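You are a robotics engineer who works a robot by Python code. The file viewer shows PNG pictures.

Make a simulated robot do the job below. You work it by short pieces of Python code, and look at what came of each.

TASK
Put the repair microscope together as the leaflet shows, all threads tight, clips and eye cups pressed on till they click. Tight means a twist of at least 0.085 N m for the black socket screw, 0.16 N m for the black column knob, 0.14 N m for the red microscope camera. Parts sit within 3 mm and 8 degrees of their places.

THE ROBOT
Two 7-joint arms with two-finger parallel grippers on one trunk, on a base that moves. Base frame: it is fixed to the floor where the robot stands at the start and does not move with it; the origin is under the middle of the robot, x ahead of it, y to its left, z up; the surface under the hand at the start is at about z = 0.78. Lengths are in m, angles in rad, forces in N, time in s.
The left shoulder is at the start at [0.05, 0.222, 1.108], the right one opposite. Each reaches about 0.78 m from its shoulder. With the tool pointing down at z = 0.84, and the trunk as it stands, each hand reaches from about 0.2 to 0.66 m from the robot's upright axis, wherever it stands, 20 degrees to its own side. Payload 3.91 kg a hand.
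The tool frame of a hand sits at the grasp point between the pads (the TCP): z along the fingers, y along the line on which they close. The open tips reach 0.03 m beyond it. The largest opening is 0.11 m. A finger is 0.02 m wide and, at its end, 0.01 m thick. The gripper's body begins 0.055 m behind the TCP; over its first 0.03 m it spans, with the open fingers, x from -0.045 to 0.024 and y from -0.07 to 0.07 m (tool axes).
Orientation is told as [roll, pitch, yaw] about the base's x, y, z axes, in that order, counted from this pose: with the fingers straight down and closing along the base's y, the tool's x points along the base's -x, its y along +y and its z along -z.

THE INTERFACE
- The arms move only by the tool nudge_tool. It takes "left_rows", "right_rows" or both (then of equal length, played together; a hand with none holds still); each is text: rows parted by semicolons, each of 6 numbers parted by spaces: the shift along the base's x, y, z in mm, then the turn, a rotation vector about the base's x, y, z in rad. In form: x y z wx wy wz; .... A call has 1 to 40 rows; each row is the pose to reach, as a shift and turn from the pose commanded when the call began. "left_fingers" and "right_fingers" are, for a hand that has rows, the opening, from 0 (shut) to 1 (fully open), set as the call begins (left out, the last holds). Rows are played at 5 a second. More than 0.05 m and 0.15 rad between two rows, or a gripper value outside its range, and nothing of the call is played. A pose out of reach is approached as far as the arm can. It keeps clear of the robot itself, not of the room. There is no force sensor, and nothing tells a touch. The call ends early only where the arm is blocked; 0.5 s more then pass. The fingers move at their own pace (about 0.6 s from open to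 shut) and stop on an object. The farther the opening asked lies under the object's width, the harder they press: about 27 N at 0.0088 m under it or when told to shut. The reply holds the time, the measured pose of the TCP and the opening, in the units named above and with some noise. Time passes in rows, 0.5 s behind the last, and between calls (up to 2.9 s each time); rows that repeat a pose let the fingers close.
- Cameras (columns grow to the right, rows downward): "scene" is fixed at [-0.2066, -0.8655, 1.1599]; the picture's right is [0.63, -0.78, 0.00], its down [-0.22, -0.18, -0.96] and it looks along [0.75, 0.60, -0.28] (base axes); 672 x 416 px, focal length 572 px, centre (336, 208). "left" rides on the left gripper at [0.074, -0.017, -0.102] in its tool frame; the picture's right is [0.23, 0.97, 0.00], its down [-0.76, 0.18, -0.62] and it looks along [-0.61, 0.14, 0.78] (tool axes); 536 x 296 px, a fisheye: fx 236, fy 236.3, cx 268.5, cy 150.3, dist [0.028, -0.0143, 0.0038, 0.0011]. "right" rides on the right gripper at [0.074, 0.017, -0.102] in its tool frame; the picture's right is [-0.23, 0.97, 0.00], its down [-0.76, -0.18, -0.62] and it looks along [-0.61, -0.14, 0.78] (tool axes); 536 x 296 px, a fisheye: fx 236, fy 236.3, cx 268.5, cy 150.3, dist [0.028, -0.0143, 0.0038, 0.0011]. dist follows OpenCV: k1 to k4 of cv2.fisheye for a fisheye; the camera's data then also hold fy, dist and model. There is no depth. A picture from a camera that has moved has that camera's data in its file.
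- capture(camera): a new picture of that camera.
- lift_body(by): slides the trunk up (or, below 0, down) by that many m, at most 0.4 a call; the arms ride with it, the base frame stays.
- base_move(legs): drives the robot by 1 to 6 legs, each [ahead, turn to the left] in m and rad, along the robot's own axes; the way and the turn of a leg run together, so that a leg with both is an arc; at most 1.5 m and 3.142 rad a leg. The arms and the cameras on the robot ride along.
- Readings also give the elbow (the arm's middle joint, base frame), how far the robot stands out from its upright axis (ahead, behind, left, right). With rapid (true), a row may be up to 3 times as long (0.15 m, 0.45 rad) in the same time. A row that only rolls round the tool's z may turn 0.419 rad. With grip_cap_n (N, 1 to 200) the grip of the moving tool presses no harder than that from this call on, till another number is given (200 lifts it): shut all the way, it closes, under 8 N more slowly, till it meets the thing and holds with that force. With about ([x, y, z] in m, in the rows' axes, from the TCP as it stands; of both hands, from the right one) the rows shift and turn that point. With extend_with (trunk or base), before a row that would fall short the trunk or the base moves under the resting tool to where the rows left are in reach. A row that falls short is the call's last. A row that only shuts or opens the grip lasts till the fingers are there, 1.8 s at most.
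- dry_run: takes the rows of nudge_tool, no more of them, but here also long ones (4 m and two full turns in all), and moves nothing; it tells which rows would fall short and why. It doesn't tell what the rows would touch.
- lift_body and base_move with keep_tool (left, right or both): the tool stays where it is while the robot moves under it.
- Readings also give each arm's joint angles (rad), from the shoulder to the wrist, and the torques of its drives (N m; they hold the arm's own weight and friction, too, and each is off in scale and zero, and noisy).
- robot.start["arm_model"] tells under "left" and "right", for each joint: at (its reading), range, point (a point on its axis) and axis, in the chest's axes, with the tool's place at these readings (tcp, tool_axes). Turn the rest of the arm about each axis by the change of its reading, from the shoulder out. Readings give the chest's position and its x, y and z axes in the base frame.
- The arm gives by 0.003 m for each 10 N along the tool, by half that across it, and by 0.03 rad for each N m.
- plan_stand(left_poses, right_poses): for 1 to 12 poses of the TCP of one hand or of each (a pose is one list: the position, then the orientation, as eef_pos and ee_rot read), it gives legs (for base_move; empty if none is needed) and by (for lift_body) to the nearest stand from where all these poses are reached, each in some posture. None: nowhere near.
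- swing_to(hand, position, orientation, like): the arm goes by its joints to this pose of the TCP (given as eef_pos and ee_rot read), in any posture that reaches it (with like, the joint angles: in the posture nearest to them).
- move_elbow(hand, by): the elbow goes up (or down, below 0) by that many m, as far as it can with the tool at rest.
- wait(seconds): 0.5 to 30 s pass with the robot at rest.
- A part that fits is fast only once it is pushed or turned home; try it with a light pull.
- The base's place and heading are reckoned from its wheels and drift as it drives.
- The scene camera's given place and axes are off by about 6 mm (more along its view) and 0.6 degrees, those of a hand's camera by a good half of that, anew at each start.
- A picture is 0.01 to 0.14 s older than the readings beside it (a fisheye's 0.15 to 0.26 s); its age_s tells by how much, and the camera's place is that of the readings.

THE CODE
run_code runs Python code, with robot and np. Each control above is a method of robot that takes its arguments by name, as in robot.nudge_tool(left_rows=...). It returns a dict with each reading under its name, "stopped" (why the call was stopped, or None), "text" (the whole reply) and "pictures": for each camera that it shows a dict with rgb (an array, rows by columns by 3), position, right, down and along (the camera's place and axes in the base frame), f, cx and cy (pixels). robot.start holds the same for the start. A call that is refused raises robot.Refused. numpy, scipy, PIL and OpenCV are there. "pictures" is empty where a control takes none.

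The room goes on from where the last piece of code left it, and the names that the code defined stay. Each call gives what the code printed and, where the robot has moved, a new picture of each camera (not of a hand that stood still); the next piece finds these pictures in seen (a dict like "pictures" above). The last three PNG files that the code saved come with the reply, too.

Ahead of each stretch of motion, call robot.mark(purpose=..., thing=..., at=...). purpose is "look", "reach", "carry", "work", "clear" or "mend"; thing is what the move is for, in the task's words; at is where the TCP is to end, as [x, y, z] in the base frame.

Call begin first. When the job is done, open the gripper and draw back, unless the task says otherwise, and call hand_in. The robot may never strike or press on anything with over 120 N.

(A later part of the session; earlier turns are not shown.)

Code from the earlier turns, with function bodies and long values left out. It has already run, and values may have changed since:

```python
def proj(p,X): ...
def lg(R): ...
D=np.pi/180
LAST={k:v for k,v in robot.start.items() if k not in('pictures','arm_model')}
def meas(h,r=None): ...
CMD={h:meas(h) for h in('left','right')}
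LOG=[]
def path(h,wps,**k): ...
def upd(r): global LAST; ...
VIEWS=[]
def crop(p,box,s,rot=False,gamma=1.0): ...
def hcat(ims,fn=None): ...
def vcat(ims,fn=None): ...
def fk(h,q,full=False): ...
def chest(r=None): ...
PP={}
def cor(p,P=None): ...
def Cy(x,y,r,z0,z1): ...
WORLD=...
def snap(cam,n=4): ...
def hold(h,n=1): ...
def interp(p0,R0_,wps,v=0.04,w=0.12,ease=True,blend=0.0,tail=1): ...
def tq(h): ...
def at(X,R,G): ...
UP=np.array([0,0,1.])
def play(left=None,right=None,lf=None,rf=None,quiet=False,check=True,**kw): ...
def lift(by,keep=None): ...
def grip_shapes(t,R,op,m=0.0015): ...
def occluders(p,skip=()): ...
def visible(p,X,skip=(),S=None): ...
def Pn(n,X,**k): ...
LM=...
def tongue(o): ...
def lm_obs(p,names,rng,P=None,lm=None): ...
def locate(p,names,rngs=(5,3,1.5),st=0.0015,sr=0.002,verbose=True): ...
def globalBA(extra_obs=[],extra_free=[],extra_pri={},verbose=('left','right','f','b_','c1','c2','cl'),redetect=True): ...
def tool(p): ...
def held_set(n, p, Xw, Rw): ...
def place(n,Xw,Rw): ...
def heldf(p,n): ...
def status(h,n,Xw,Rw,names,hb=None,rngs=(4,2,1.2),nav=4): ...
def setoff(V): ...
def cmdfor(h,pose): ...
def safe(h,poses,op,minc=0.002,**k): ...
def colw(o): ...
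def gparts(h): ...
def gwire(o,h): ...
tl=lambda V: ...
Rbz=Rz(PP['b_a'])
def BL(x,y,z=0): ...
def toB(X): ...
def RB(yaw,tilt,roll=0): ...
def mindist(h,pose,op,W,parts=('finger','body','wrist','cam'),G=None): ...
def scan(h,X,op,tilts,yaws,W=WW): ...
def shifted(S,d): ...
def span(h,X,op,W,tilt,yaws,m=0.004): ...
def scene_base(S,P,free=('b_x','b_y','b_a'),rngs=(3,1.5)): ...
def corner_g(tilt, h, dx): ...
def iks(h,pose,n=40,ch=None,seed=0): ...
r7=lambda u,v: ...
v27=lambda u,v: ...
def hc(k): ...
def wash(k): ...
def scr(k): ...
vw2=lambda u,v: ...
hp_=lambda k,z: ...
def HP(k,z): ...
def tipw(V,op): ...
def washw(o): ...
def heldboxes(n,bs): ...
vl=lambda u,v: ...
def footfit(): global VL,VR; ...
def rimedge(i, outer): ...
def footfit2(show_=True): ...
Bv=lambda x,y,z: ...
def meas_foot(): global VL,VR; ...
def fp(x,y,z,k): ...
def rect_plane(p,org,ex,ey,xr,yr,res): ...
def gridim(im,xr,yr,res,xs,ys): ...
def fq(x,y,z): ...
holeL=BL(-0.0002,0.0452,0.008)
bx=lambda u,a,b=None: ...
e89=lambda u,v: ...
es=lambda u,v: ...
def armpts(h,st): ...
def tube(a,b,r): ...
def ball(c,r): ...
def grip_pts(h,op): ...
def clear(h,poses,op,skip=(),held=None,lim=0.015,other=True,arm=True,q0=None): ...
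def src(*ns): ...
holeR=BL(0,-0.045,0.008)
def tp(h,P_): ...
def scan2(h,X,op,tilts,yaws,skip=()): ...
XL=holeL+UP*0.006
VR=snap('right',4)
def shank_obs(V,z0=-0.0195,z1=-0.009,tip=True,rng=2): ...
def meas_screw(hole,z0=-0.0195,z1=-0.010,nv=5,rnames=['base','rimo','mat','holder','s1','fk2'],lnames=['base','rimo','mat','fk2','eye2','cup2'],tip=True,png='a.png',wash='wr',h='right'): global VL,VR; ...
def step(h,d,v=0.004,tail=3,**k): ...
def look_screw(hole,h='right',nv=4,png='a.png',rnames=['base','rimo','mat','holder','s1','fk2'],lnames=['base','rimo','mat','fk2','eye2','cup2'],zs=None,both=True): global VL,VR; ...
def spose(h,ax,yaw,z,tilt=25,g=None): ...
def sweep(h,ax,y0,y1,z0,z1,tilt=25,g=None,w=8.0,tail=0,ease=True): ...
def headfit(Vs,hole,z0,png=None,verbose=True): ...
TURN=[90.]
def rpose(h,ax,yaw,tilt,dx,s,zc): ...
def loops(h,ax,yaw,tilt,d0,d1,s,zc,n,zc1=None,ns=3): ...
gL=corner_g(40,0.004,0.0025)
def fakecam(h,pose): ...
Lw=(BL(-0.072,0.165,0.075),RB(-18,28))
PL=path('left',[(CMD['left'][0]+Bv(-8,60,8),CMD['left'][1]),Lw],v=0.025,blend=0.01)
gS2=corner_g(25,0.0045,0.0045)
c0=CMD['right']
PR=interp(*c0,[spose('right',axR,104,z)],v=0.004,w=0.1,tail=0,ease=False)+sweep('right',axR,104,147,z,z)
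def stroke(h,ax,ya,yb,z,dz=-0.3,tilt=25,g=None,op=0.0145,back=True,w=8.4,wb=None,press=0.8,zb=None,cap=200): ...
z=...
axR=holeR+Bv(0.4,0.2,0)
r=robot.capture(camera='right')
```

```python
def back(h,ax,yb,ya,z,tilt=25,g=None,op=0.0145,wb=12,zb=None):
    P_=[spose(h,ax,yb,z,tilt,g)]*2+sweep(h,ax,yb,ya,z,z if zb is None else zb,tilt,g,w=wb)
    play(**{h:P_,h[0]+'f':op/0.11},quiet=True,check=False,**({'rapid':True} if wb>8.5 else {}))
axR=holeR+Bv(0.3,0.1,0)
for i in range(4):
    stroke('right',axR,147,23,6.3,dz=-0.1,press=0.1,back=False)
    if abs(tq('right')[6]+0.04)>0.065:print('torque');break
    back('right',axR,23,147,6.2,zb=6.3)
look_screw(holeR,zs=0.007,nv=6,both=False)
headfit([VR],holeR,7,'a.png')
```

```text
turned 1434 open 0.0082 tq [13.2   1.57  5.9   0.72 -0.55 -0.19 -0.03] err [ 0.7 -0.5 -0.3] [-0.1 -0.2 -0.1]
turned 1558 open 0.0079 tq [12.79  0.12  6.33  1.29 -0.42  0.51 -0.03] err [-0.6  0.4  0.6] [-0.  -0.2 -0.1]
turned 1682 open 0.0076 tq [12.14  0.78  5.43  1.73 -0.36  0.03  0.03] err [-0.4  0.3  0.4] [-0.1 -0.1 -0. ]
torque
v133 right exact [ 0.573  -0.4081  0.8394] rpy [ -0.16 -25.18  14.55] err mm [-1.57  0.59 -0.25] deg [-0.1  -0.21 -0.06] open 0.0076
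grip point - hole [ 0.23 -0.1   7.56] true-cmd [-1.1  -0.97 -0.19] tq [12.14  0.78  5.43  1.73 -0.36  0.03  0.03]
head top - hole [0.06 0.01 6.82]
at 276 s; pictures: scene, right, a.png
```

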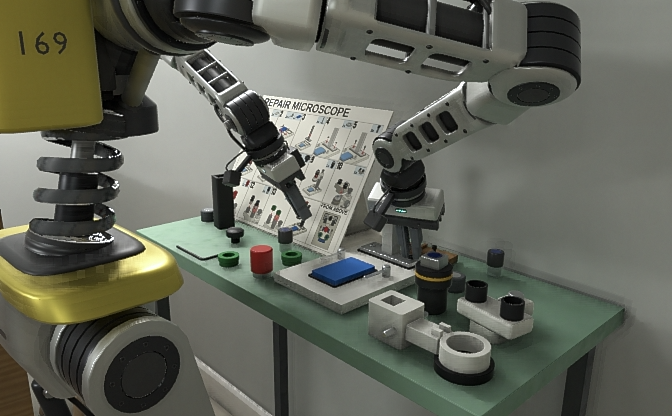

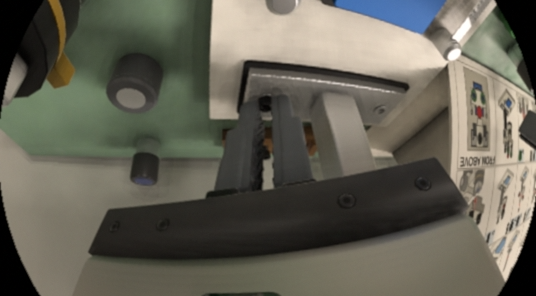

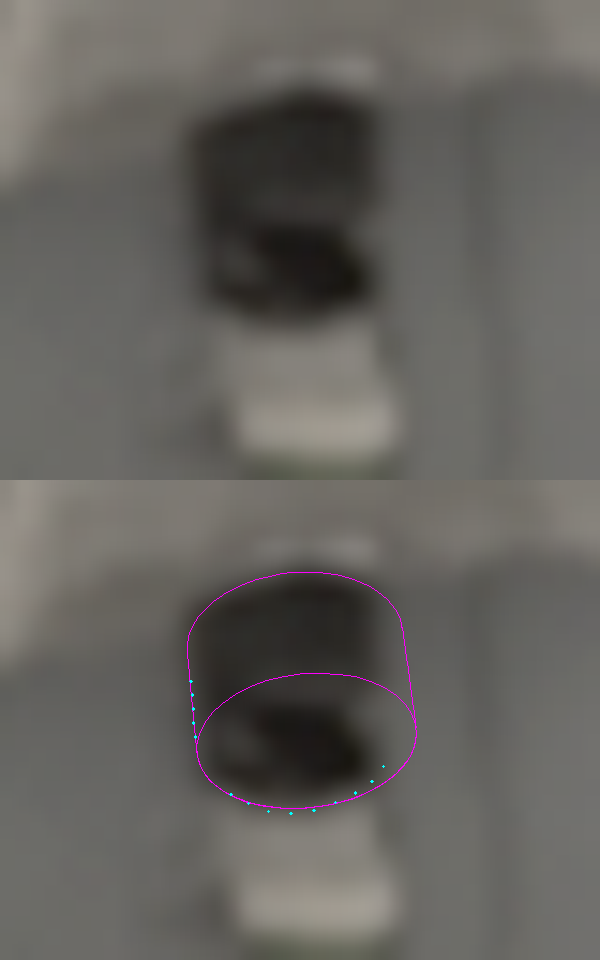

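```python
gS2=corner_g(25,0.0045,0.003)
back('right',axR,23,147,5.6,zb=6.1)
look_screw(holeR,zs=0.007,nv=6,both=False)
headfit([VR],holeR,7,'a.png')
```

```text
v134 right exact [ 0.5855 -0.4107  0.8387] rpy [  0.11 -25.15 138.86] err mm [-1.61  0.21 -0.97] deg [0.02 0.18 0.36] open 0.0146
grip point - hole [-0.13 -0.07  8.11] true-cmd [-1.21 -0.86  0.38] tq [15.44  0.29  4.56  0.76  0.31  0.   -0.04]
head top - hole [-0.02  0.02  6.73]
at 279 s; pictures: scene, right, a.png
```

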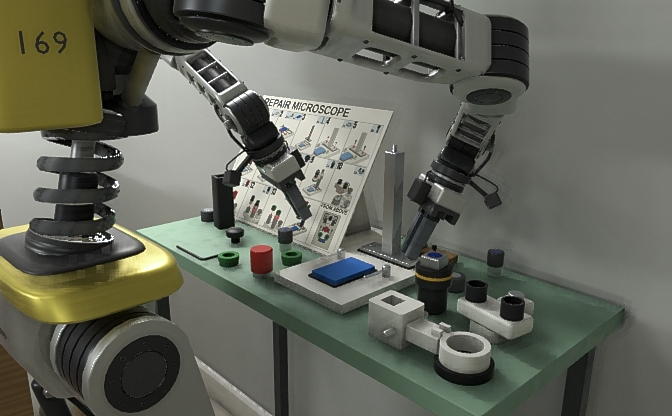

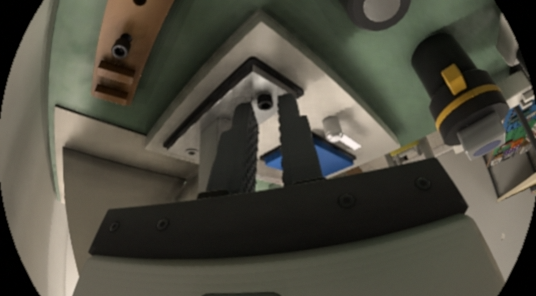

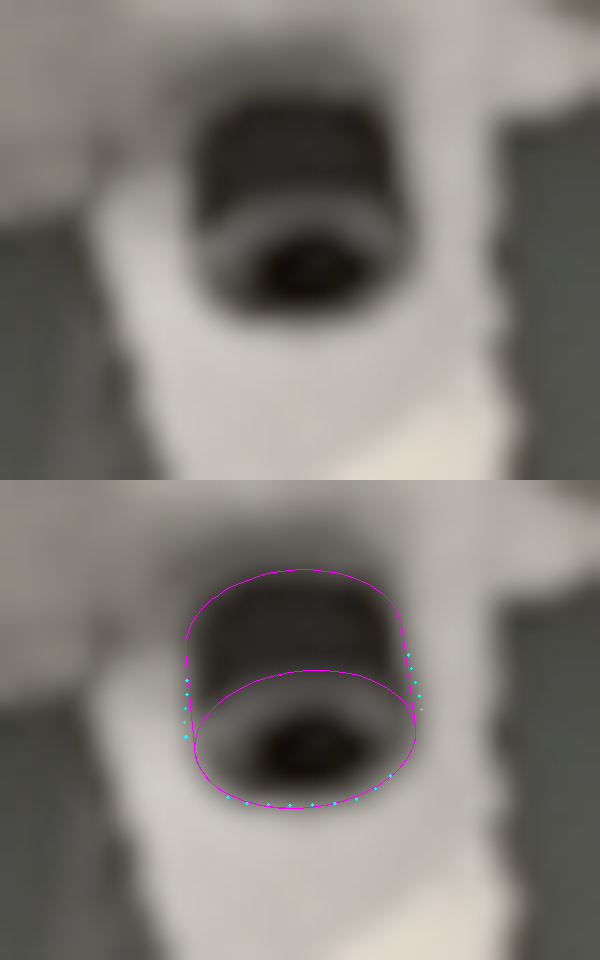

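```python
def stroke2(h,ax,ya,yb,z,z1=None,tilt=25,g=None,w=8.4,pre=2):
    z1=z if z1 is None else z1
    n=int(np.ceil(abs(ya-yb)/w+0.45));wt=np.ones(n);wt[0]=0.55;s=np.cumsum(wt)/wt.sum()
    P_=[spose(h,ax,ya,z,tilt,g)]*pre+[spose(h,ax,ya+(yb-ya)*a,z+(z1-z)*a,tilt,g) for a in s]
    play(**{h:P_,h[0]+'f':0},quiet=True,check=False,**({'rapid':True} if w>8.5 else {}));a=tq(h);TURN[0]+=ya-yb
    print('turned %.0f open %.4f tq %s err %s %s'%(TURN[0],LAST[h+'_opening'],a,np.round((meas(h)[0]-CMD[h][0])@Rbz*1000,1),np.round(lg(meas(h)[1]@CMD[h][1].T)/D,1)))
play(right=[spose('right',axR,147,4.9)]*2,quiet=True)
stroke2('right',axR,147,85,4.9)
stroke2('right',axR,85,23,4.9,4.7,pre=0)
look_screw(holeR,zs=0.007,nv=6,both=False)
headfit([VR],holeR,6.5,'a.png')
```

```text
turned 1744 open 0.0089 tq [13.24  2.24  4.92  0.56  0.1   0.24 -0.13] err [-0.5  0.9 -0.7] [-0.1  0.1 -0.1]
turned 1806 open 0.0089 tq [12.85  0.6   5.61  2.17 -0.26  0.5  -0.02] err [-2.   0.7  0.7] [-0.1 -0.5 -0.3]
v135 right exact [ 0.5752 -0.4067  0.8397] rpy [ -0.28 -25.41  14.35] err mm [-0.91  1.58  1.44] deg [-0.15 -0.46 -0.32] open 0.0089
grip point - hole [-1.67 -0.13  7.49] true-cmd [-3.12 -0.66  1.16] tq [12.85  0.6   5.61  2.17 -0.26  0.5  -0.02]
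head top - hole [0.17 0.19 6.63]
at 284 s; pictures: scene, right, a.png
```

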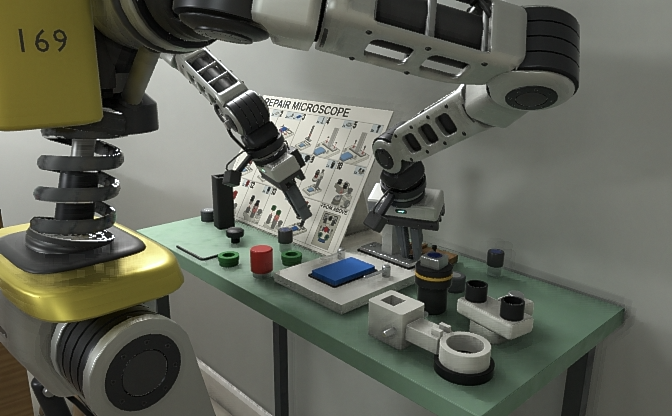

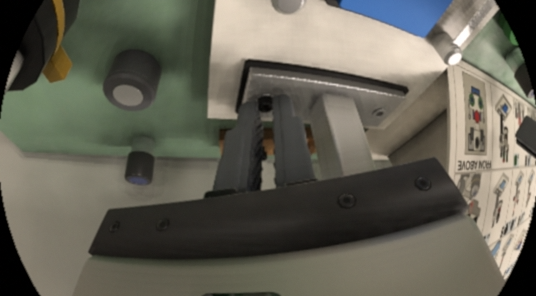

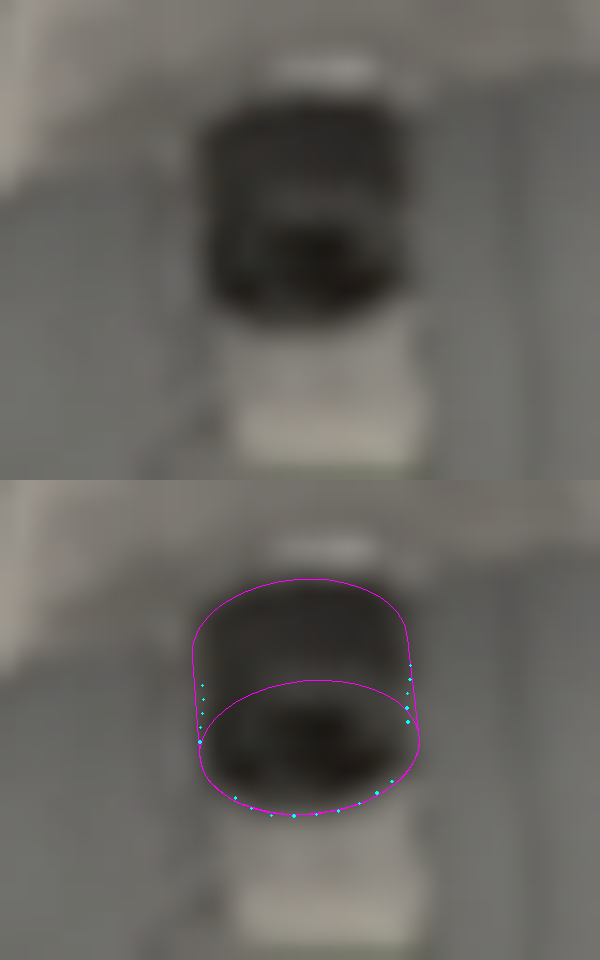

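```python
def wait_read(h,n):
    o=[]
    for i in range(n):
        upd(robot.wait(seconds=0.5));o.append(tq(h))
    return np.array(o)
def twist(h,dt,X):
    # force at X and moment about the vertical that the hand puts on the part
    q=LAST[h+'_joint angles'];p,Rt,J,Pj=fk(h,q,True);cp,cR=chest();A=J[3:].T@cR.T;Pj=Pj@cR.T+cp
    M=np.c_[np.cross(A,X-Pj),A[:,2]];W=np.diag(1/np.array([0.5,0.5,0.3,0.3,0.1,0.1,0.02]))
    s=np.linalg.lstsq(W@M,W@dt,rcond=None)[0];return np.round(s[:3]@Rbz,1),round(-s[3],3)
a0=tq('right');A_=wait_read('right',1);print(a0,A_)
play(right=hold('right',2),rf=0.0145/0.11,quiet=True);b0=tq('right');print(b0)
print(twist('right',a0-b0,holeR+UP*0.005),twist('right',A_[0]-b0,holeR+UP*0.005))
P_=sweep('right',axR,23,147,4.9,5.2,w=12,tail=3);play(right=P_,quiet=True,check=False,rapid=True)
look_screw(holeR,zs=0.007,nv=6,both=False)
headfit([VR],holeR,6.5,'a.png')
```

```text
[12.85  0.6   5.61  2.17 -0.26  0.5  -0.02] [[12.62  0.41  5.56  2.11 -0.26  0.45 -0.07]]
[12.04  1.04  5.21  1.45 -0.2   0.27 -0.08]
(array([-0.6,  0.8,  1.9]), np.float64(0.057)) (array([-0.6,  0.7,  1.6]), np.float64(0.003))
v136 right exact [ 0.5873 -0.4113  0.8379] rpy [ -0.01 -25.34 138.78] err mm [ 0.22 -0.4  -0.87] deg [0.23 0.25 0.23] open 0.015
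grip point - hole [-0.34  0.71  5.87] true-cmd [-1.37 -0.17 -0.98] tq [15.69  1.15  4.39  1.09  0.42 -0.03 -0.03]
head top - hole [-0.1   0.01  6.66]
at 289 s; pictures: scene, right, a.png
```

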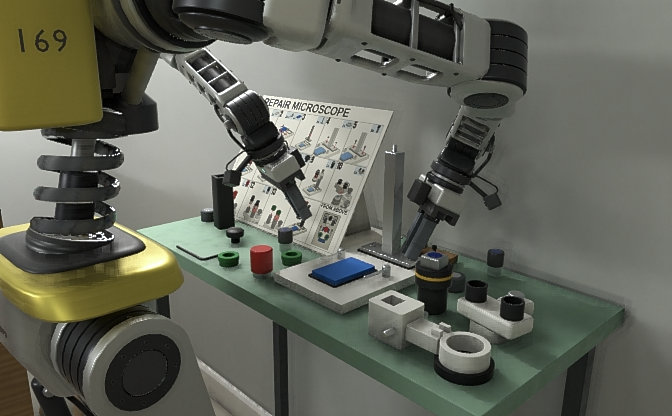

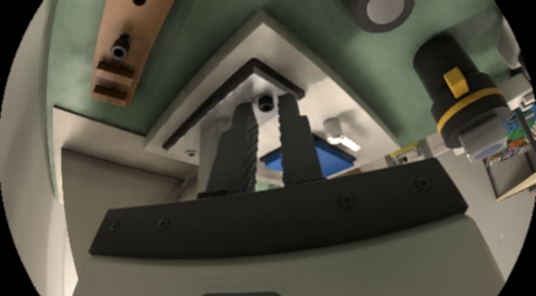

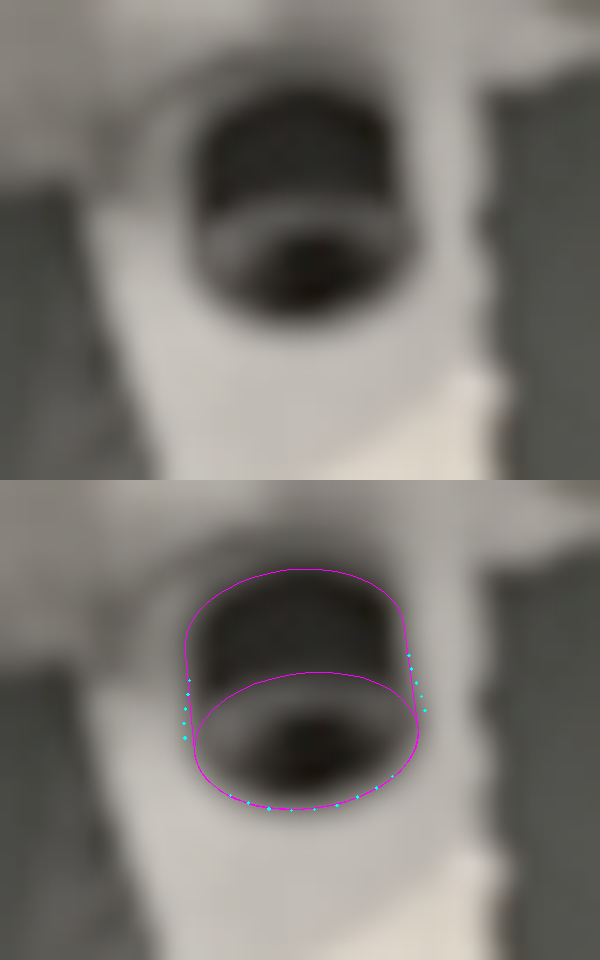

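```python
b0=tq('right');X0=tool(VR)[0]
play(right=hold('right',4),rf=0,grip_cap_n=10,quiet=True);b1=tq('right');print('open',LAST['right_opening'],b0,b1)
V1=snap('right',3);locate(V1,['base','rimo','mat','holder','s1','fk2'],verbose=False);X1=tool(V1)[0]
p0,R_=CMD['right']
play(right=[(p0+UP*z_*1e-3,R_) for z_ in(1.5,3,4.2,5,5)],quiet=True);b2=tq('right')
V2=snap('right',3);locate(V2,['base','rimo','mat','holder','s1','fk2'],verbose=False);X2=tool(V2)[0]
print('open',LAST['right_opening'],b2,'rose',np.round((X1-X0)@Rbz*1000,2),np.round((X2-X1)@Rbz*1000,2),twist('right',b2-b0,holeR+UP*0.005),twist('right',b2-b1,holeR+UP*0.005))
u=proj(cor(V1),holeR+UP*0.004)
hcat([crop(V1,bx(u,25,20),14,gamma=0.6),crop(V2,bx(u,25,20),14,gamma=0.6)],'a.png')
```

```text
open 0.009 [15.69  1.15  4.39  1.09  0.42 -0.03 -0.03] [15.37  0.52  4.65  0.63  0.47 -0.09 -0.08]
v137 right exact [ 0.587  -0.4118  0.8378] rpy [  0.05 -25.33 138.74] err mm [-0.09 -0.84 -0.92] deg [0.18 0.28 0.22] open 0.009
v138 right exact [ 0.5878 -0.4105  0.8438] rpy [ -0.22 -25.12 138.74] err mm [0.72 0.46 0.06] deg [ 0.23 -0.04  0.1 ] open 0.0
open 0.0 [14.6   0.98  3.96  0.85  0.26 -0.11 -0.01] rose [-0.27 -0.25 -0.16] [ 0.38 -0.11  6.37] (array([-0.4, -0.4, -1.7]), np.float64(0.017)) (array([-0.4, -0.5, -1.9]), np.float64(0.07))
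at 292 s; pictures: scene, right, a.png
```

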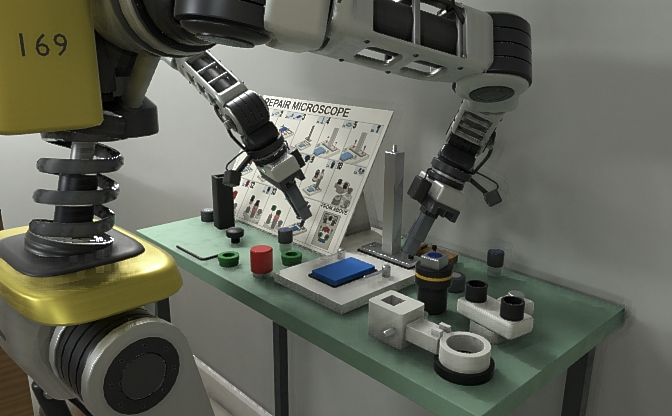

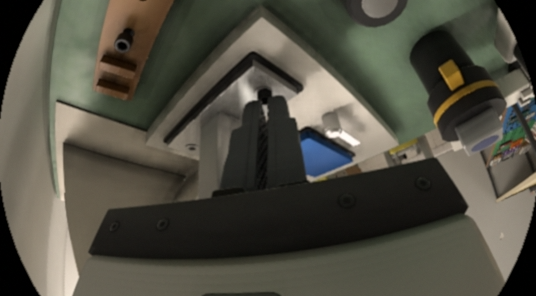

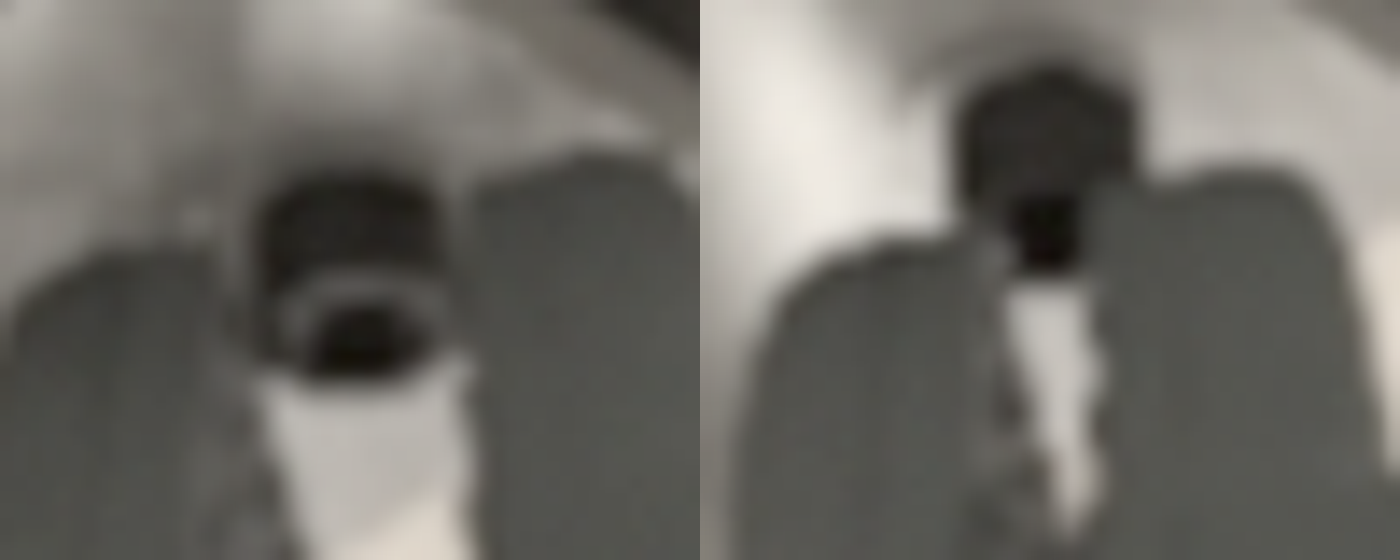

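```python
gS2=corner_g(25,0.0045,0.0028)
play(right=[CMD['right'],CMD['right'],spose('right',axR,147,8),spose('right',axR,147,6),spose('right',axR,147,4.9),spose('right',axR,147,4.9)],rf=0.0145/0.11,grip_cap_n=200,quiet=True)
stroke2('right',axR,147,90,4.9)
play(right=hold('right',1),quiet=True);b1=tq('right')
V1=snap('right',3);locate(V1,['base','rimo','mat','holder','s1','fk2'],verbose=False);X1=tool(V1)[0];t,R=tool(V1);print('grip point',np.round((t+R@gS2-holeR)@Rbz*1000,2))
p0,R_=CMD['right']
play(right=[(p0+Bv(0,-y_,0),R_) for y_ in(1.5,3,4.5,5.5,5.5)],quiet=True);b2=tq('right')
V2=snap('right',3);locate(V2,['base','rimo','mat','holder','s1','fk2'],verbose=False);X2=tool(V2)[0]
print('open',LAST['right_opening'],b1,b2,'moved',np.round((X2-X1)@Rbz*1000,2),twist('right',b2-b1,holeR+UP*0.005))
for V in(V1,V2):t,R=tool(V);print('axis in tool',np.round((holeR+UP*0.005-t)@R*1000,2))
u=proj(cor(V1),holeR+UP*0.004)
hcat([crop(V1,bx(u,25,20),14,gamma=0.6),crop(V2,bx(u,25,20),14,gamma=0.6)],'a.png')
```

```text
turned 1863 open 0.0087 tq [13.92  1.28  4.81  1.01  0.21  0.39  0.01] err [-1.1  1.   0.4] [0.1 0.  0.1]
v139 right exact [ 0.5817 -0.4125  0.8378] rpy [  0.01 -25.08  81.56] err mm [ 0.37  0.33 -0.67] deg [ 0.08 -0.    0.02] open 0.0087
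grip point [0.09 0.92 5.59]
v140 right exact [ 0.5805 -0.4125  0.8379] rpy [ -0.03 -25.6   81.74] err mm [-0.    5.8  -0.57] deg [ 0.59 -0.12  0.18] open 0.0087
open 0.0087 [13.4   0.8   5.16  0.93  0.23  0.26  0.  ] [13.41  5.15  3.68 -1.72 -0.49 -0.46 -0.07] moved [-0.   -0.25 -0.06] (array([ 1. , -7.8,  0.8]), np.float64(-0.061))
axis in tool [ 6.65  0.09 26.74]
axis in tool [ 6.62  0.11 26.74]
at 298 s; pictures: scene, right, a.png
```

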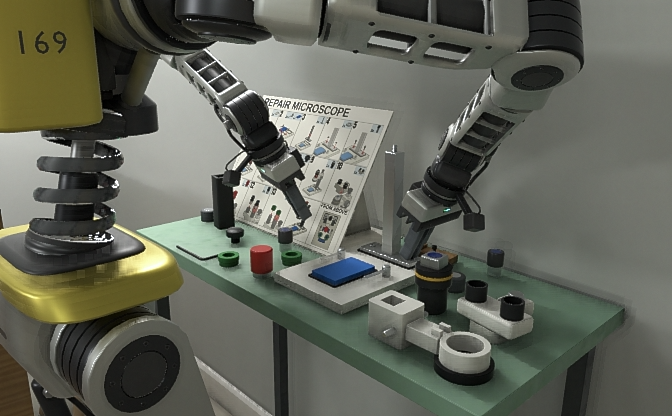

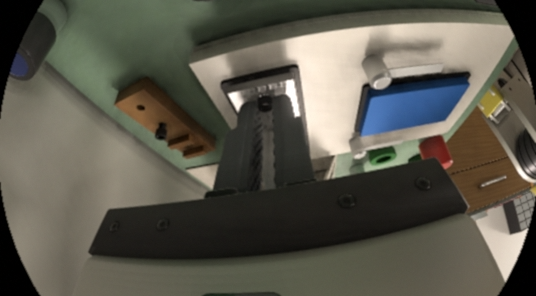

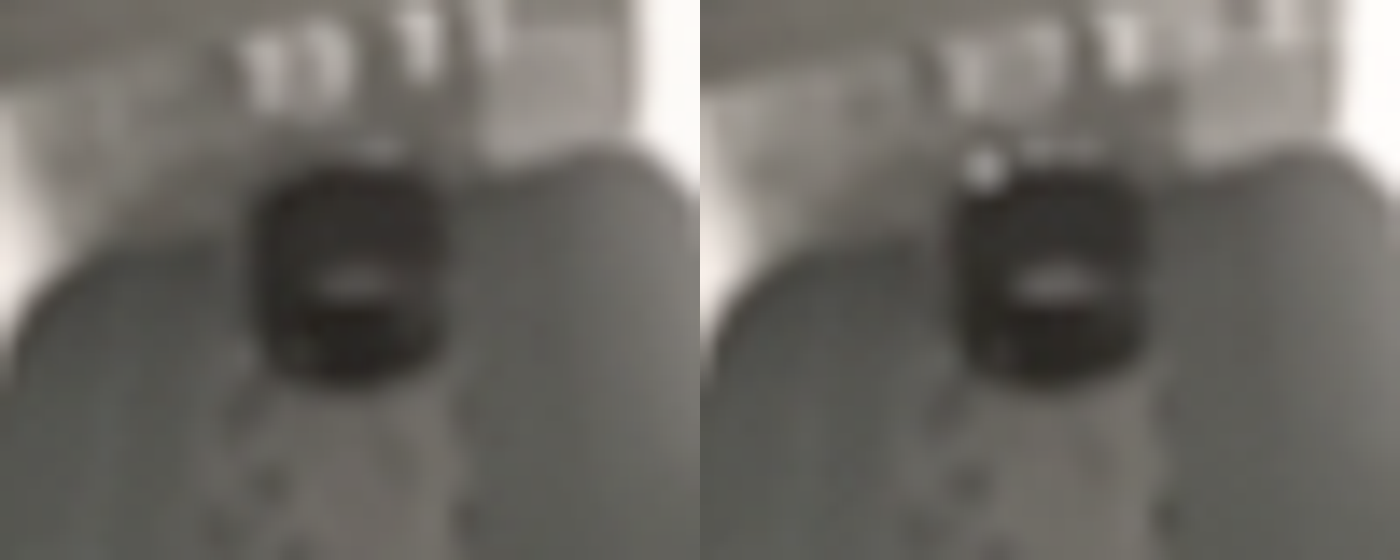

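```python
for r in LOG[-4:]:
    print(r['time_s'],r['chest position'],r['chest axes'],r['robot x, y, heading'],r['right_eef_pos'],r['left_eef_pos'],np.round(r['right_joint angles'],3))
q=LAST['right_joint angles'];p,Rt,J,Pj=fk('right',q,True);cp,cR=chest();A=J[3:].T@cR.T;Pj=Pj@cR.T+cp
M=np.cross(A,holeR+UP*0.005-Pj);print(np.round(M@Bv(0,-1000,0),3),b2-b1,np.round((b2-b1)/(M@Bv(0,-1000,0)),1))
```

```text
293.5 [0.1345, -0.2323, 1.2055] [[0.9939, -0.1107, 0.0], [0.1107, 0.9939, 0.0], [0.0, 0.0, 1.0]] [0.1348, -0.2341, -0.107] [0.5853, -0.4114, 0.8389] [0.5407, -0.1869, 0.8742] [ 1.351  0.414 -1.895  1.079  2.028 -1.264 -2.005]
296.2 [0.1355, -0.2318, 1.2078] [[0.9939, -0.1106, -0.0001], [0.1106, 0.9939, 0.0], [0.0001, 0.0, 1.0]] [0.1348, -0.234, -0.107] [0.5804, -0.4117, 0.8389] [0.5407, -0.1869, 0.8741] [ 1.426  0.656 -2.028  1.508  1.871 -0.702 -0.894]
296.5 [0.1354, -0.2318, 1.2078] [[0.9939, -0.1106, 0.0], [0.1106, 0.9939, 0.0], [0.0, 0.0, 1.0]] [0.1348, -0.234, -0.107] [0.5804, -0.4117, 0.8389] [0.5407, -0.1869, 0.8743] [ 1.426  0.658 -2.028  1.508  1.871 -0.7   -0.894]
297.6 [0.1357, -0.2327, 1.207] [[0.9939, -0.1105, 0.0001], [0.1105, 0.9939, -0.0007], [0.0, 0.0007, 1.0]] [0.1348, -0.234, -0.105] [0.5804, -0.4121, 0.8389] [0.5406, -0.1864, 0.8742] [ 1.415  0.665 -2.018  1.504  1.881 -0.7   -0.915]
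[-0.015  0.464 -0.268 -0.273 -0.101 -0.122 -0.   ] [ 0.01  4.35 -1.48 -2.65 -0.72 -0.72 -0.07] [ -0.7   9.4   5.5   9.7   7.1   5.9 164.1]
at 298 s; pictures: none, as the robot has not moved
```

```python
for c_ in(9,6,4.5):
    play(right=hold('right',2),rf=0,grip_cap_n=c_,quiet=True);b3=tq('right')
    V3=snap('right',3);locate(V3,['base','rimo','mat','holder','s1','fk2'],verbose=False);t,R=tool(V3)
    print(c_,'open',LAST['right_opening'],b3,twist('right',b3-b1,holeR+UP*0.005),'axis in tool',np.round((holeR+UP*0.005-t)@R*1000,2))
    if ((holeR+UP*0.005-t)@R)[0]<0.0058:break
hcat([crop(V2,bx(u,25,20),14,gamma=0.6),crop(V3,bx(u,25,20),14,gamma=0.6)],'a.png')
```

```text
v141 right exact [ 0.5803 -0.4155  0.8376] rpy [ -0.23 -25.49  81.92] err mm [-0.2   2.81 -0.83] deg [ 0.45 -0.28  0.28] open 0.0096
9 open 0.0096 [13.97  3.52  3.78 -0.27 -0.27 -0.31 -0.03] (array([-0. , -5.3,  0.9]), np.float64(-0.027)) axis in tool [ 5.4   0.02 27.37]
at 298 s; pictures: scene, a.png
```

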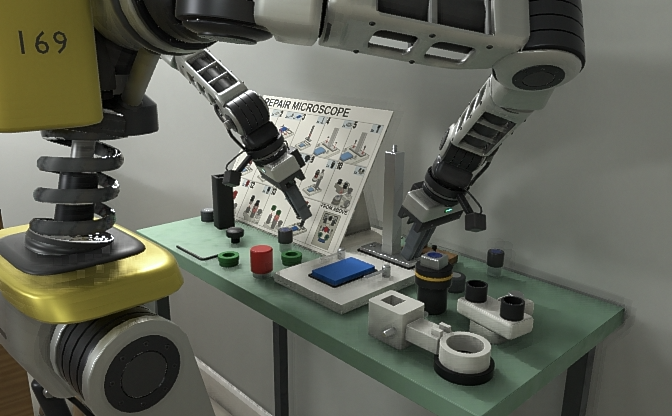

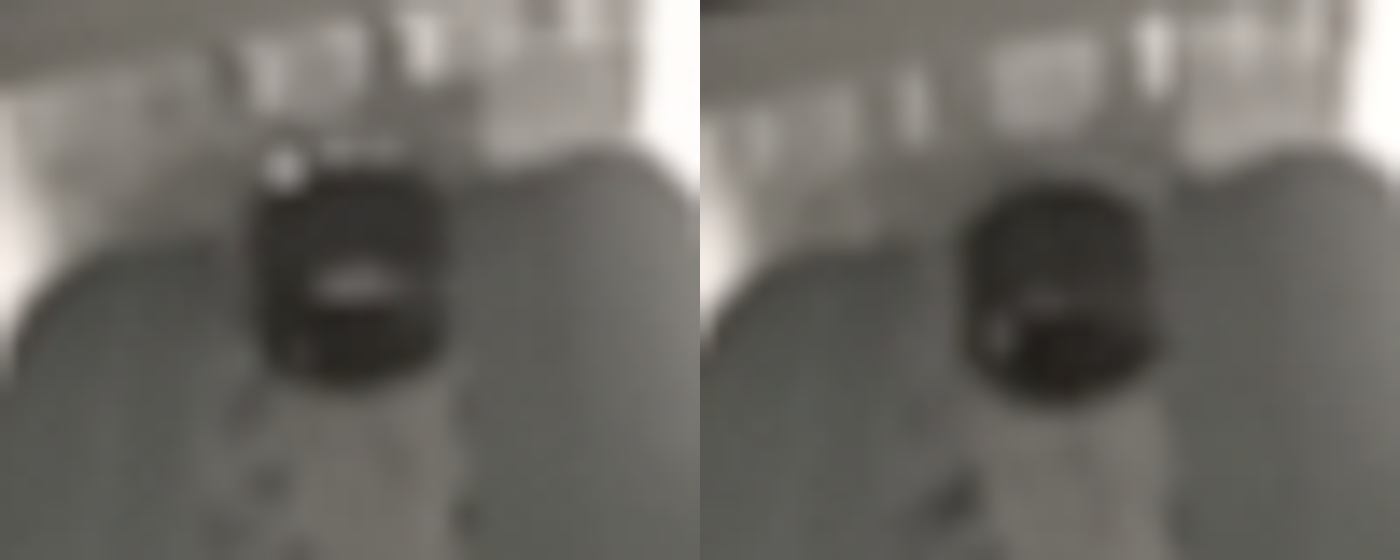

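```python
play(right=hold('right',2),rf=0,grip_cap_n=200,quiet=True);print(LAST['right_opening'])
x_prev=None
for k in range(3):
    p0,R_=CMD['right']
    play(right=[(p0+Bv(0,-y_,0),R_) for y_ in(2,4,4)],quiet=True);b3=tq('right')
    V3=snap('right',3);locate(V3,['base','rimo','mat','holder','s1','fk2'],verbose=False);t,R=tool(V3);ax_=(holeR+UP*0.005-t)@R
    F_=twist('right',b3-b1,holeR+UP*0.005)
    print(k,'open',LAST['right_opening'],b3,F_,np.round((b3-b1)/(M@Bv(0,-1000,0)),1)[1:6],'axis in tool',np.round(ax_*1000,2),LAST['robot x, y, heading'],LAST['chest position'])
    if ax_[0]<0.0047 or abs(F_[0][1])>21:break
hcat([crop(V2,bx(u,25,20),14,gamma=0.6),crop(V3,bx(u,25,20),14,gamma=0.6)],'a.png')
```

```text
0.009
v142 right exact [ 0.5802 -0.4161  0.8379] rpy [ -0.01 -25.64  81.75] err mm [ 0.24  6.11 -0.6 ] deg [ 0.63 -0.1   0.2 ] open 0.0087
0 open 0.0087 [14.35  6.33  3.37 -1.86 -0.58 -1.29 -0.09] (array([ -1.7, -12.5,   5.5]), np.float64(-0.085)) [11.9  6.7 10.2  8.  12.7] axis in tool [ 3.97  0.02 28.02] [0.1349, -0.2339, -0.105] [0.1361, -0.2328, 1.2064]
at 299 s; pictures: scene, a.png
```

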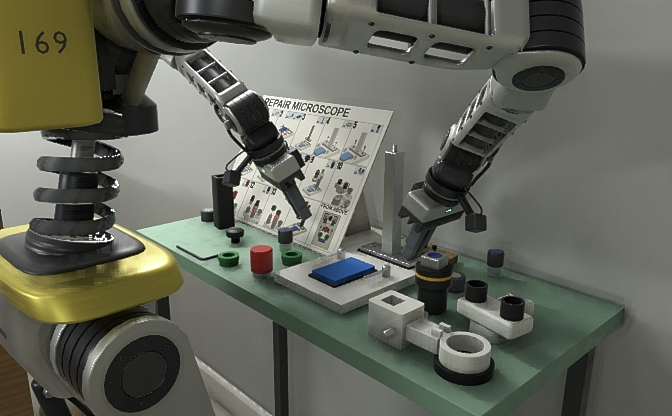

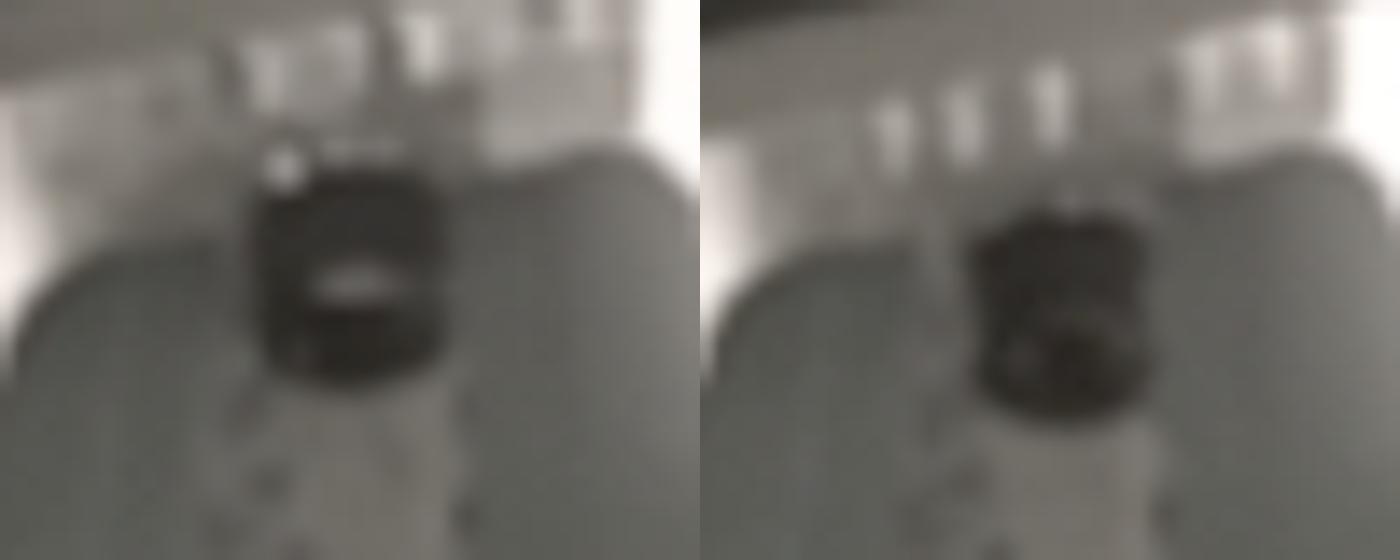

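```python
def sidestep(d):
    global V3
    p0,R_=CMD['right']
    play(right=[(p0+Bv(0,-y_*d,0),R_) for y_ in(0.5,1,1)],quiet=True);b3=tq('right')
    V3=snap('right',3);locate(V3,['base','rimo','mat','holder','s1','fk2'],verbose=False);t,R=tool(V3);ax_=(holeR+UP*0.005-t)@R
    F_=twist('right',b3-b1,holeR+UP*0.005)
    print('open',LAST['right_opening'],b3,F_,np.round((b3-b1)/(M@Bv(0,-1000,0)),1)[1:6],'axis in tool',np.round(ax_*1000,2),LAST['robot x, y, heading'],LAST['chest position']);return ax_,F_
ax_,F_=sidestep(4)
if ax_[0]>0.0034 and abs(F_[0][1])<21: ax_,F_=sidestep(4)
hcat([crop(V2,bx(u,25,20),14,gamma=0.6),crop(V3,bx(u,25,20),14,gamma=0.6)],'a.png')
```

```text
v143 right exact [ 0.5789 -0.4267  0.8391] rpy [  0.08 -24.97  81.48] err mm [-0.44 -0.55  0.6 ] deg [-0.01  0.08 -0.03] open 0.0
open 0.0 [12.98  0.07  4.86  0.83  0.22  0.45  0.01] (array([ 0.8,  1.5, -2.4]), np.float64(0.006)) [-1.6  1.1  0.4  0.1 -1.6] axis in tool [-6.75 -0.19 33.5 ] [0.1348, -0.2341, -0.107] [0.1364, -0.2321, 1.2082]
at 300 s; pictures: scene, right, a.png
```

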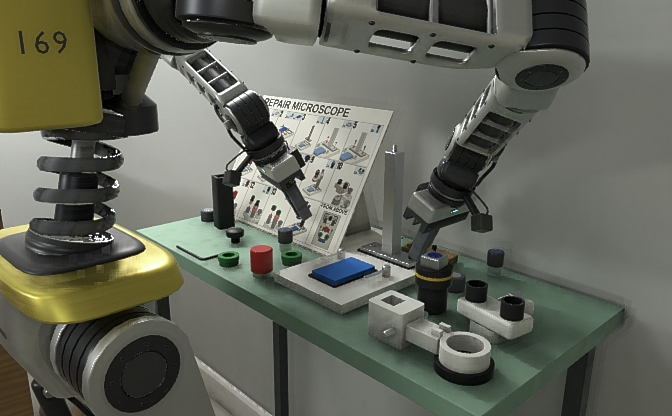

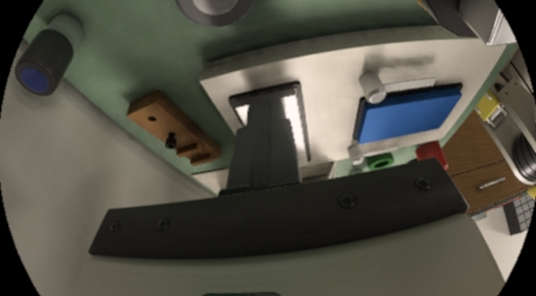

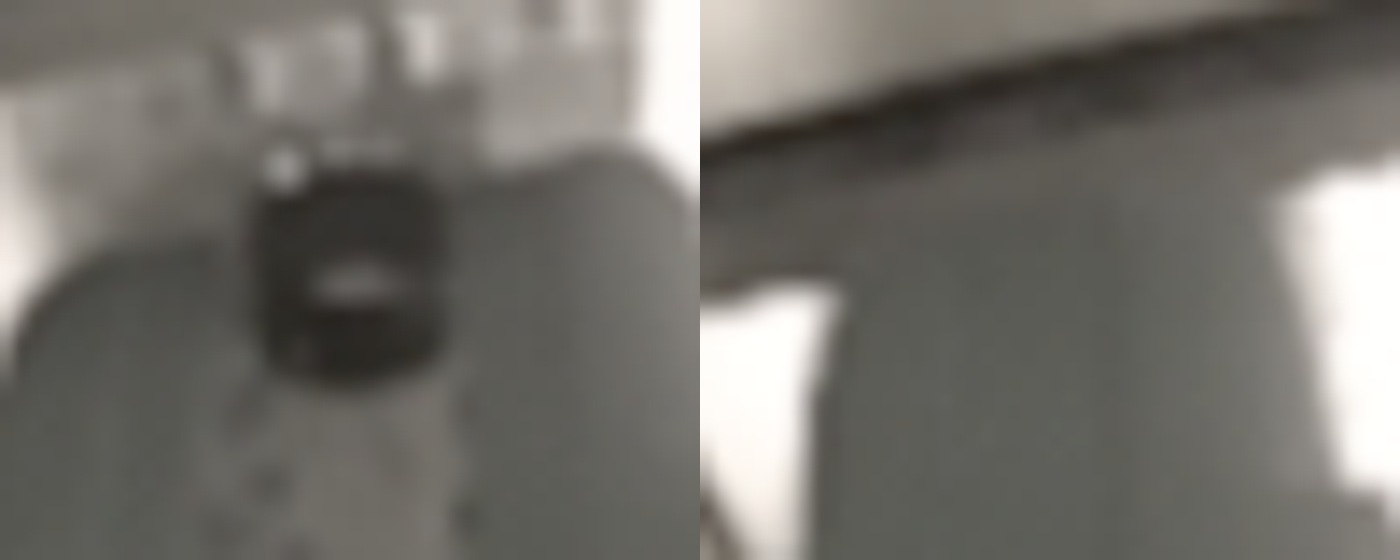

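```python
WORLD['scrR']=[Cy(holeR[0],holeR[1],0.0045,0.8055,0.8122)]
gS=corner_g(40,0.005,0.0008);Xs1=HP('s1','h_sz-0.0028');print(gS,toB(Xs1))
for y in(50,58,65,72,80):
    print(y,end=' ');clear('right',[at(Xs1,RB(y,40),gS)],0.0145,lim=0.02)
for y in(18,14,10,-25,-30,-33):
    print(y,end=' ');clear('right',[at(holeL+UP*0.0068,RB(y,40),gS)],0.0145,q0=[1.15,0.75,-1.63,1.83,0.8,-0.98,0.8],skip=('washL',),lim=0.012)
scan2('right',XL,0.0135,[38,40,42,44,46],range(-40,30,5))
# look at the key in old pictures
Xk=np.array([0.3924,-0.0914,0.782]);cand=[]
for V in VIEWS:
    if V.get('cam') in('left','right') and 'name' in V:
        q=cor(V);u=proj(q,Xk+[0.01,0.03,0]);d=np.linalg.norm(q['position']-Xk)
        if 40<u[0]<500 and 10<u[1]<180:cand.append((round(d,3),V['name'],V['cam'],np.round(u)))
print(sorted(cand)[:12])
```

```text
[0.0062 0.     0.0262] [ 0.087  -0.029   0.0039]
50 right 1 rows; near: finger-s1 2.6@0, cam-zoom 3.7@0, finger-holder 4.9@0, body-column 9.9@0, finger-table 16.4@0 | ik err 0.0000 margin 0.45 q_end [ 1.38  0.59 -2.11  1.41  1.35 -0.21  0.18]
58 right 1 rows; near: finger-s1 2.6@0, finger-holder 4.9@0, body-column 14.6@0, finger-table 16.4@0, cam-zoom 17.4@0 | ik err 0.0000 margin 0.68 q_end [ 1.25  0.63 -1.89  1.33  1.77 -0.36 -0.48]
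65 right 1 rows; near: finger-s1 2.6@0, finger-holder 4.9@0, finger-table 16.4@0, body-wall 16.8@0 | ik err 0.0000 margin 0.81 q_end [ 1.18  0.63 -1.75  1.25  1.93 -0.49 -0.8 ]
72 right 1 rows; near: finger-s1 2.6@0, finger-holder 4.9@0, body-wall 10.8@0, finger-table 16.4@0 | ik err 0.0000 margin 0.84 q_end [ 1.14  0.6  -1.67  1.16  2.03 -0.62 -1.04]
80 right 1 rows; near: finger-s1 2.6@0, finger-holder 4.9@0, body-wall 4.9@0, finger-table 16.4@0 | ik err 0.0000 margin 0.76 q_end [ 1.12  0.55 -1.61  1.04  2.1  -0.77 -1.26]
18 right 1 rows; near: body-column 0.4@0, finger-column 1.8@0, finger-base 10.1@0 | ik err 0.0000 margin 0.71 q_end [ 0.91  0.49 -1.58  1.81  0.24 -1.14  1.3 ]
14 right 1 rows; near: finger-column 1.8@0, body-column 4.0@0, finger-base 10.1@0 | ik err 0.0000 margin 0.72 q_end [ 0.9   0.46 -1.58  1.8   0.22 -1.2   1.36]
10 right 1 rows; near: finger-column 1.8@0, body-column 7.3@0, finger-base 10.1@0 | ik err 0.0000 margin 0.73 q_end [ 0.9   0.44 -1.57  1.78  0.21 -1.26  1.42]
-25 right 1 rows; near: forearm-otherhand -23.9@0, wrist-otherhand -15.2@0, finger-column 1.8@0, cam-otherhand 3.8@0, finger-leaflet 5.9@0, body-leaflet 10.0@0, finger-base 10.1@0 | ik err 0.0000 margin 0.31 q_end [ 0.87  0.17 -1.52  1.55  0.21 -1.69  1.85]
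-30 right 1 rows; near: forearm-otherhand -32.7@0, wrist-otherhand -22.0@0, cam-otherhand 1.4@0, finger-column 1.8@0, finger-leaflet 3.4@0, body-leaflet 5.0@0, finger-base 10.1@0 | ik err 0.0000 margin 0.27 q_end [ 0.87  0.13 -1.5   1.5   0.22 -1.74  1.9 ]
-33 right 1 rows; near: forearm-otherhand -33.3@0, wrist-otherhand -28.0@0, cam-otherhand 0.0@0, finger-column 1.8@0, body-leaflet 2.0@0, finger-leaflet 2.0@0, finger-base 10.1@0 | ik err 0.0000 margin 0.25 q_end [ 0.87  0.11 -1.49  1.46  0.23 -1.76  1.93]
       -40  -35  -30  -25  -20  -15  -10   -5    0    5   10   15   20   25
  38:   -2    0    5    9   11   13   13   13   11    9    7    3    0   -4
  40:   -2    2    6    8   11   13   13   13   13   10    8    6    1   -1
  42:   -1    4    5    8   10   13   13   13   13   12    9    7    4    1
  44:    0    3    5    8   10   13   13   13   13   12   11    9    6    3
  46:    1    2    5    7   10   13   13   13   13   13   11    9    8    5
[(np.float64(0.14), 'v16', 'left', array([163.,  12.])), (np.float64(0.216), 'v4', 'left', array([54., 17.])), (np.float64(0.217), 'v3', 'left', array([58., 17.])), (np.float64(0.323), 'v11', 'left', array([499.,  70.])), (np.float64(0.361), 'L4', 'left', array([208.,  17.])), (np.float64(0.466), 'v139', 'right', array([415., 172.])), (np.float64(0.466), 'v140', 'right', array([415., 171.])), (np.float64(0.468), 'v141', 'right', array([414., 172.])), (np.float64(0.469), 'v142', 'right', array([414., 171.])), (np.float64(0.479), 'v143', 'right', array([413., 175.])), (np.float64(0.522), 'v102', 'right', array([450., 166.])), (np.float64(0.539), 'L3', 'left', array([73., 88.]))]
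at 300 s; pictures: none, as the robot has not moved
```

```python
VD={v['name']:v for v in VIEWS if 'name' in v}
ims=[]
for n in('v16','v4','v11','L4'):
    V=VD[n];ims.append(crop(V,(0,0,536,296),1.3))
vcat([hcat(ims[:2]),hcat(ims[2:])],'a.png')
S=snap('scene',8);u=proj(cor(S),Xk+[0.015,0.03,0])
hcat([crop(S,bx(u,45,25),14)],'b.png')
for k in LM['key']:print(k[1:])
print({k:round(v,4) for k,v in PP.items() if k.startswith('k_') or k.startswith('ky')})
```

```text
('ridge', 0.004, 12)
('ridge', 0.004, 6)
{'k_x': 0.3929, 'k_y': -0.0914, 'k_z': 0.7821, 'k_a': -0.1469}
at 300 s; pictures: a.png, b.png
```

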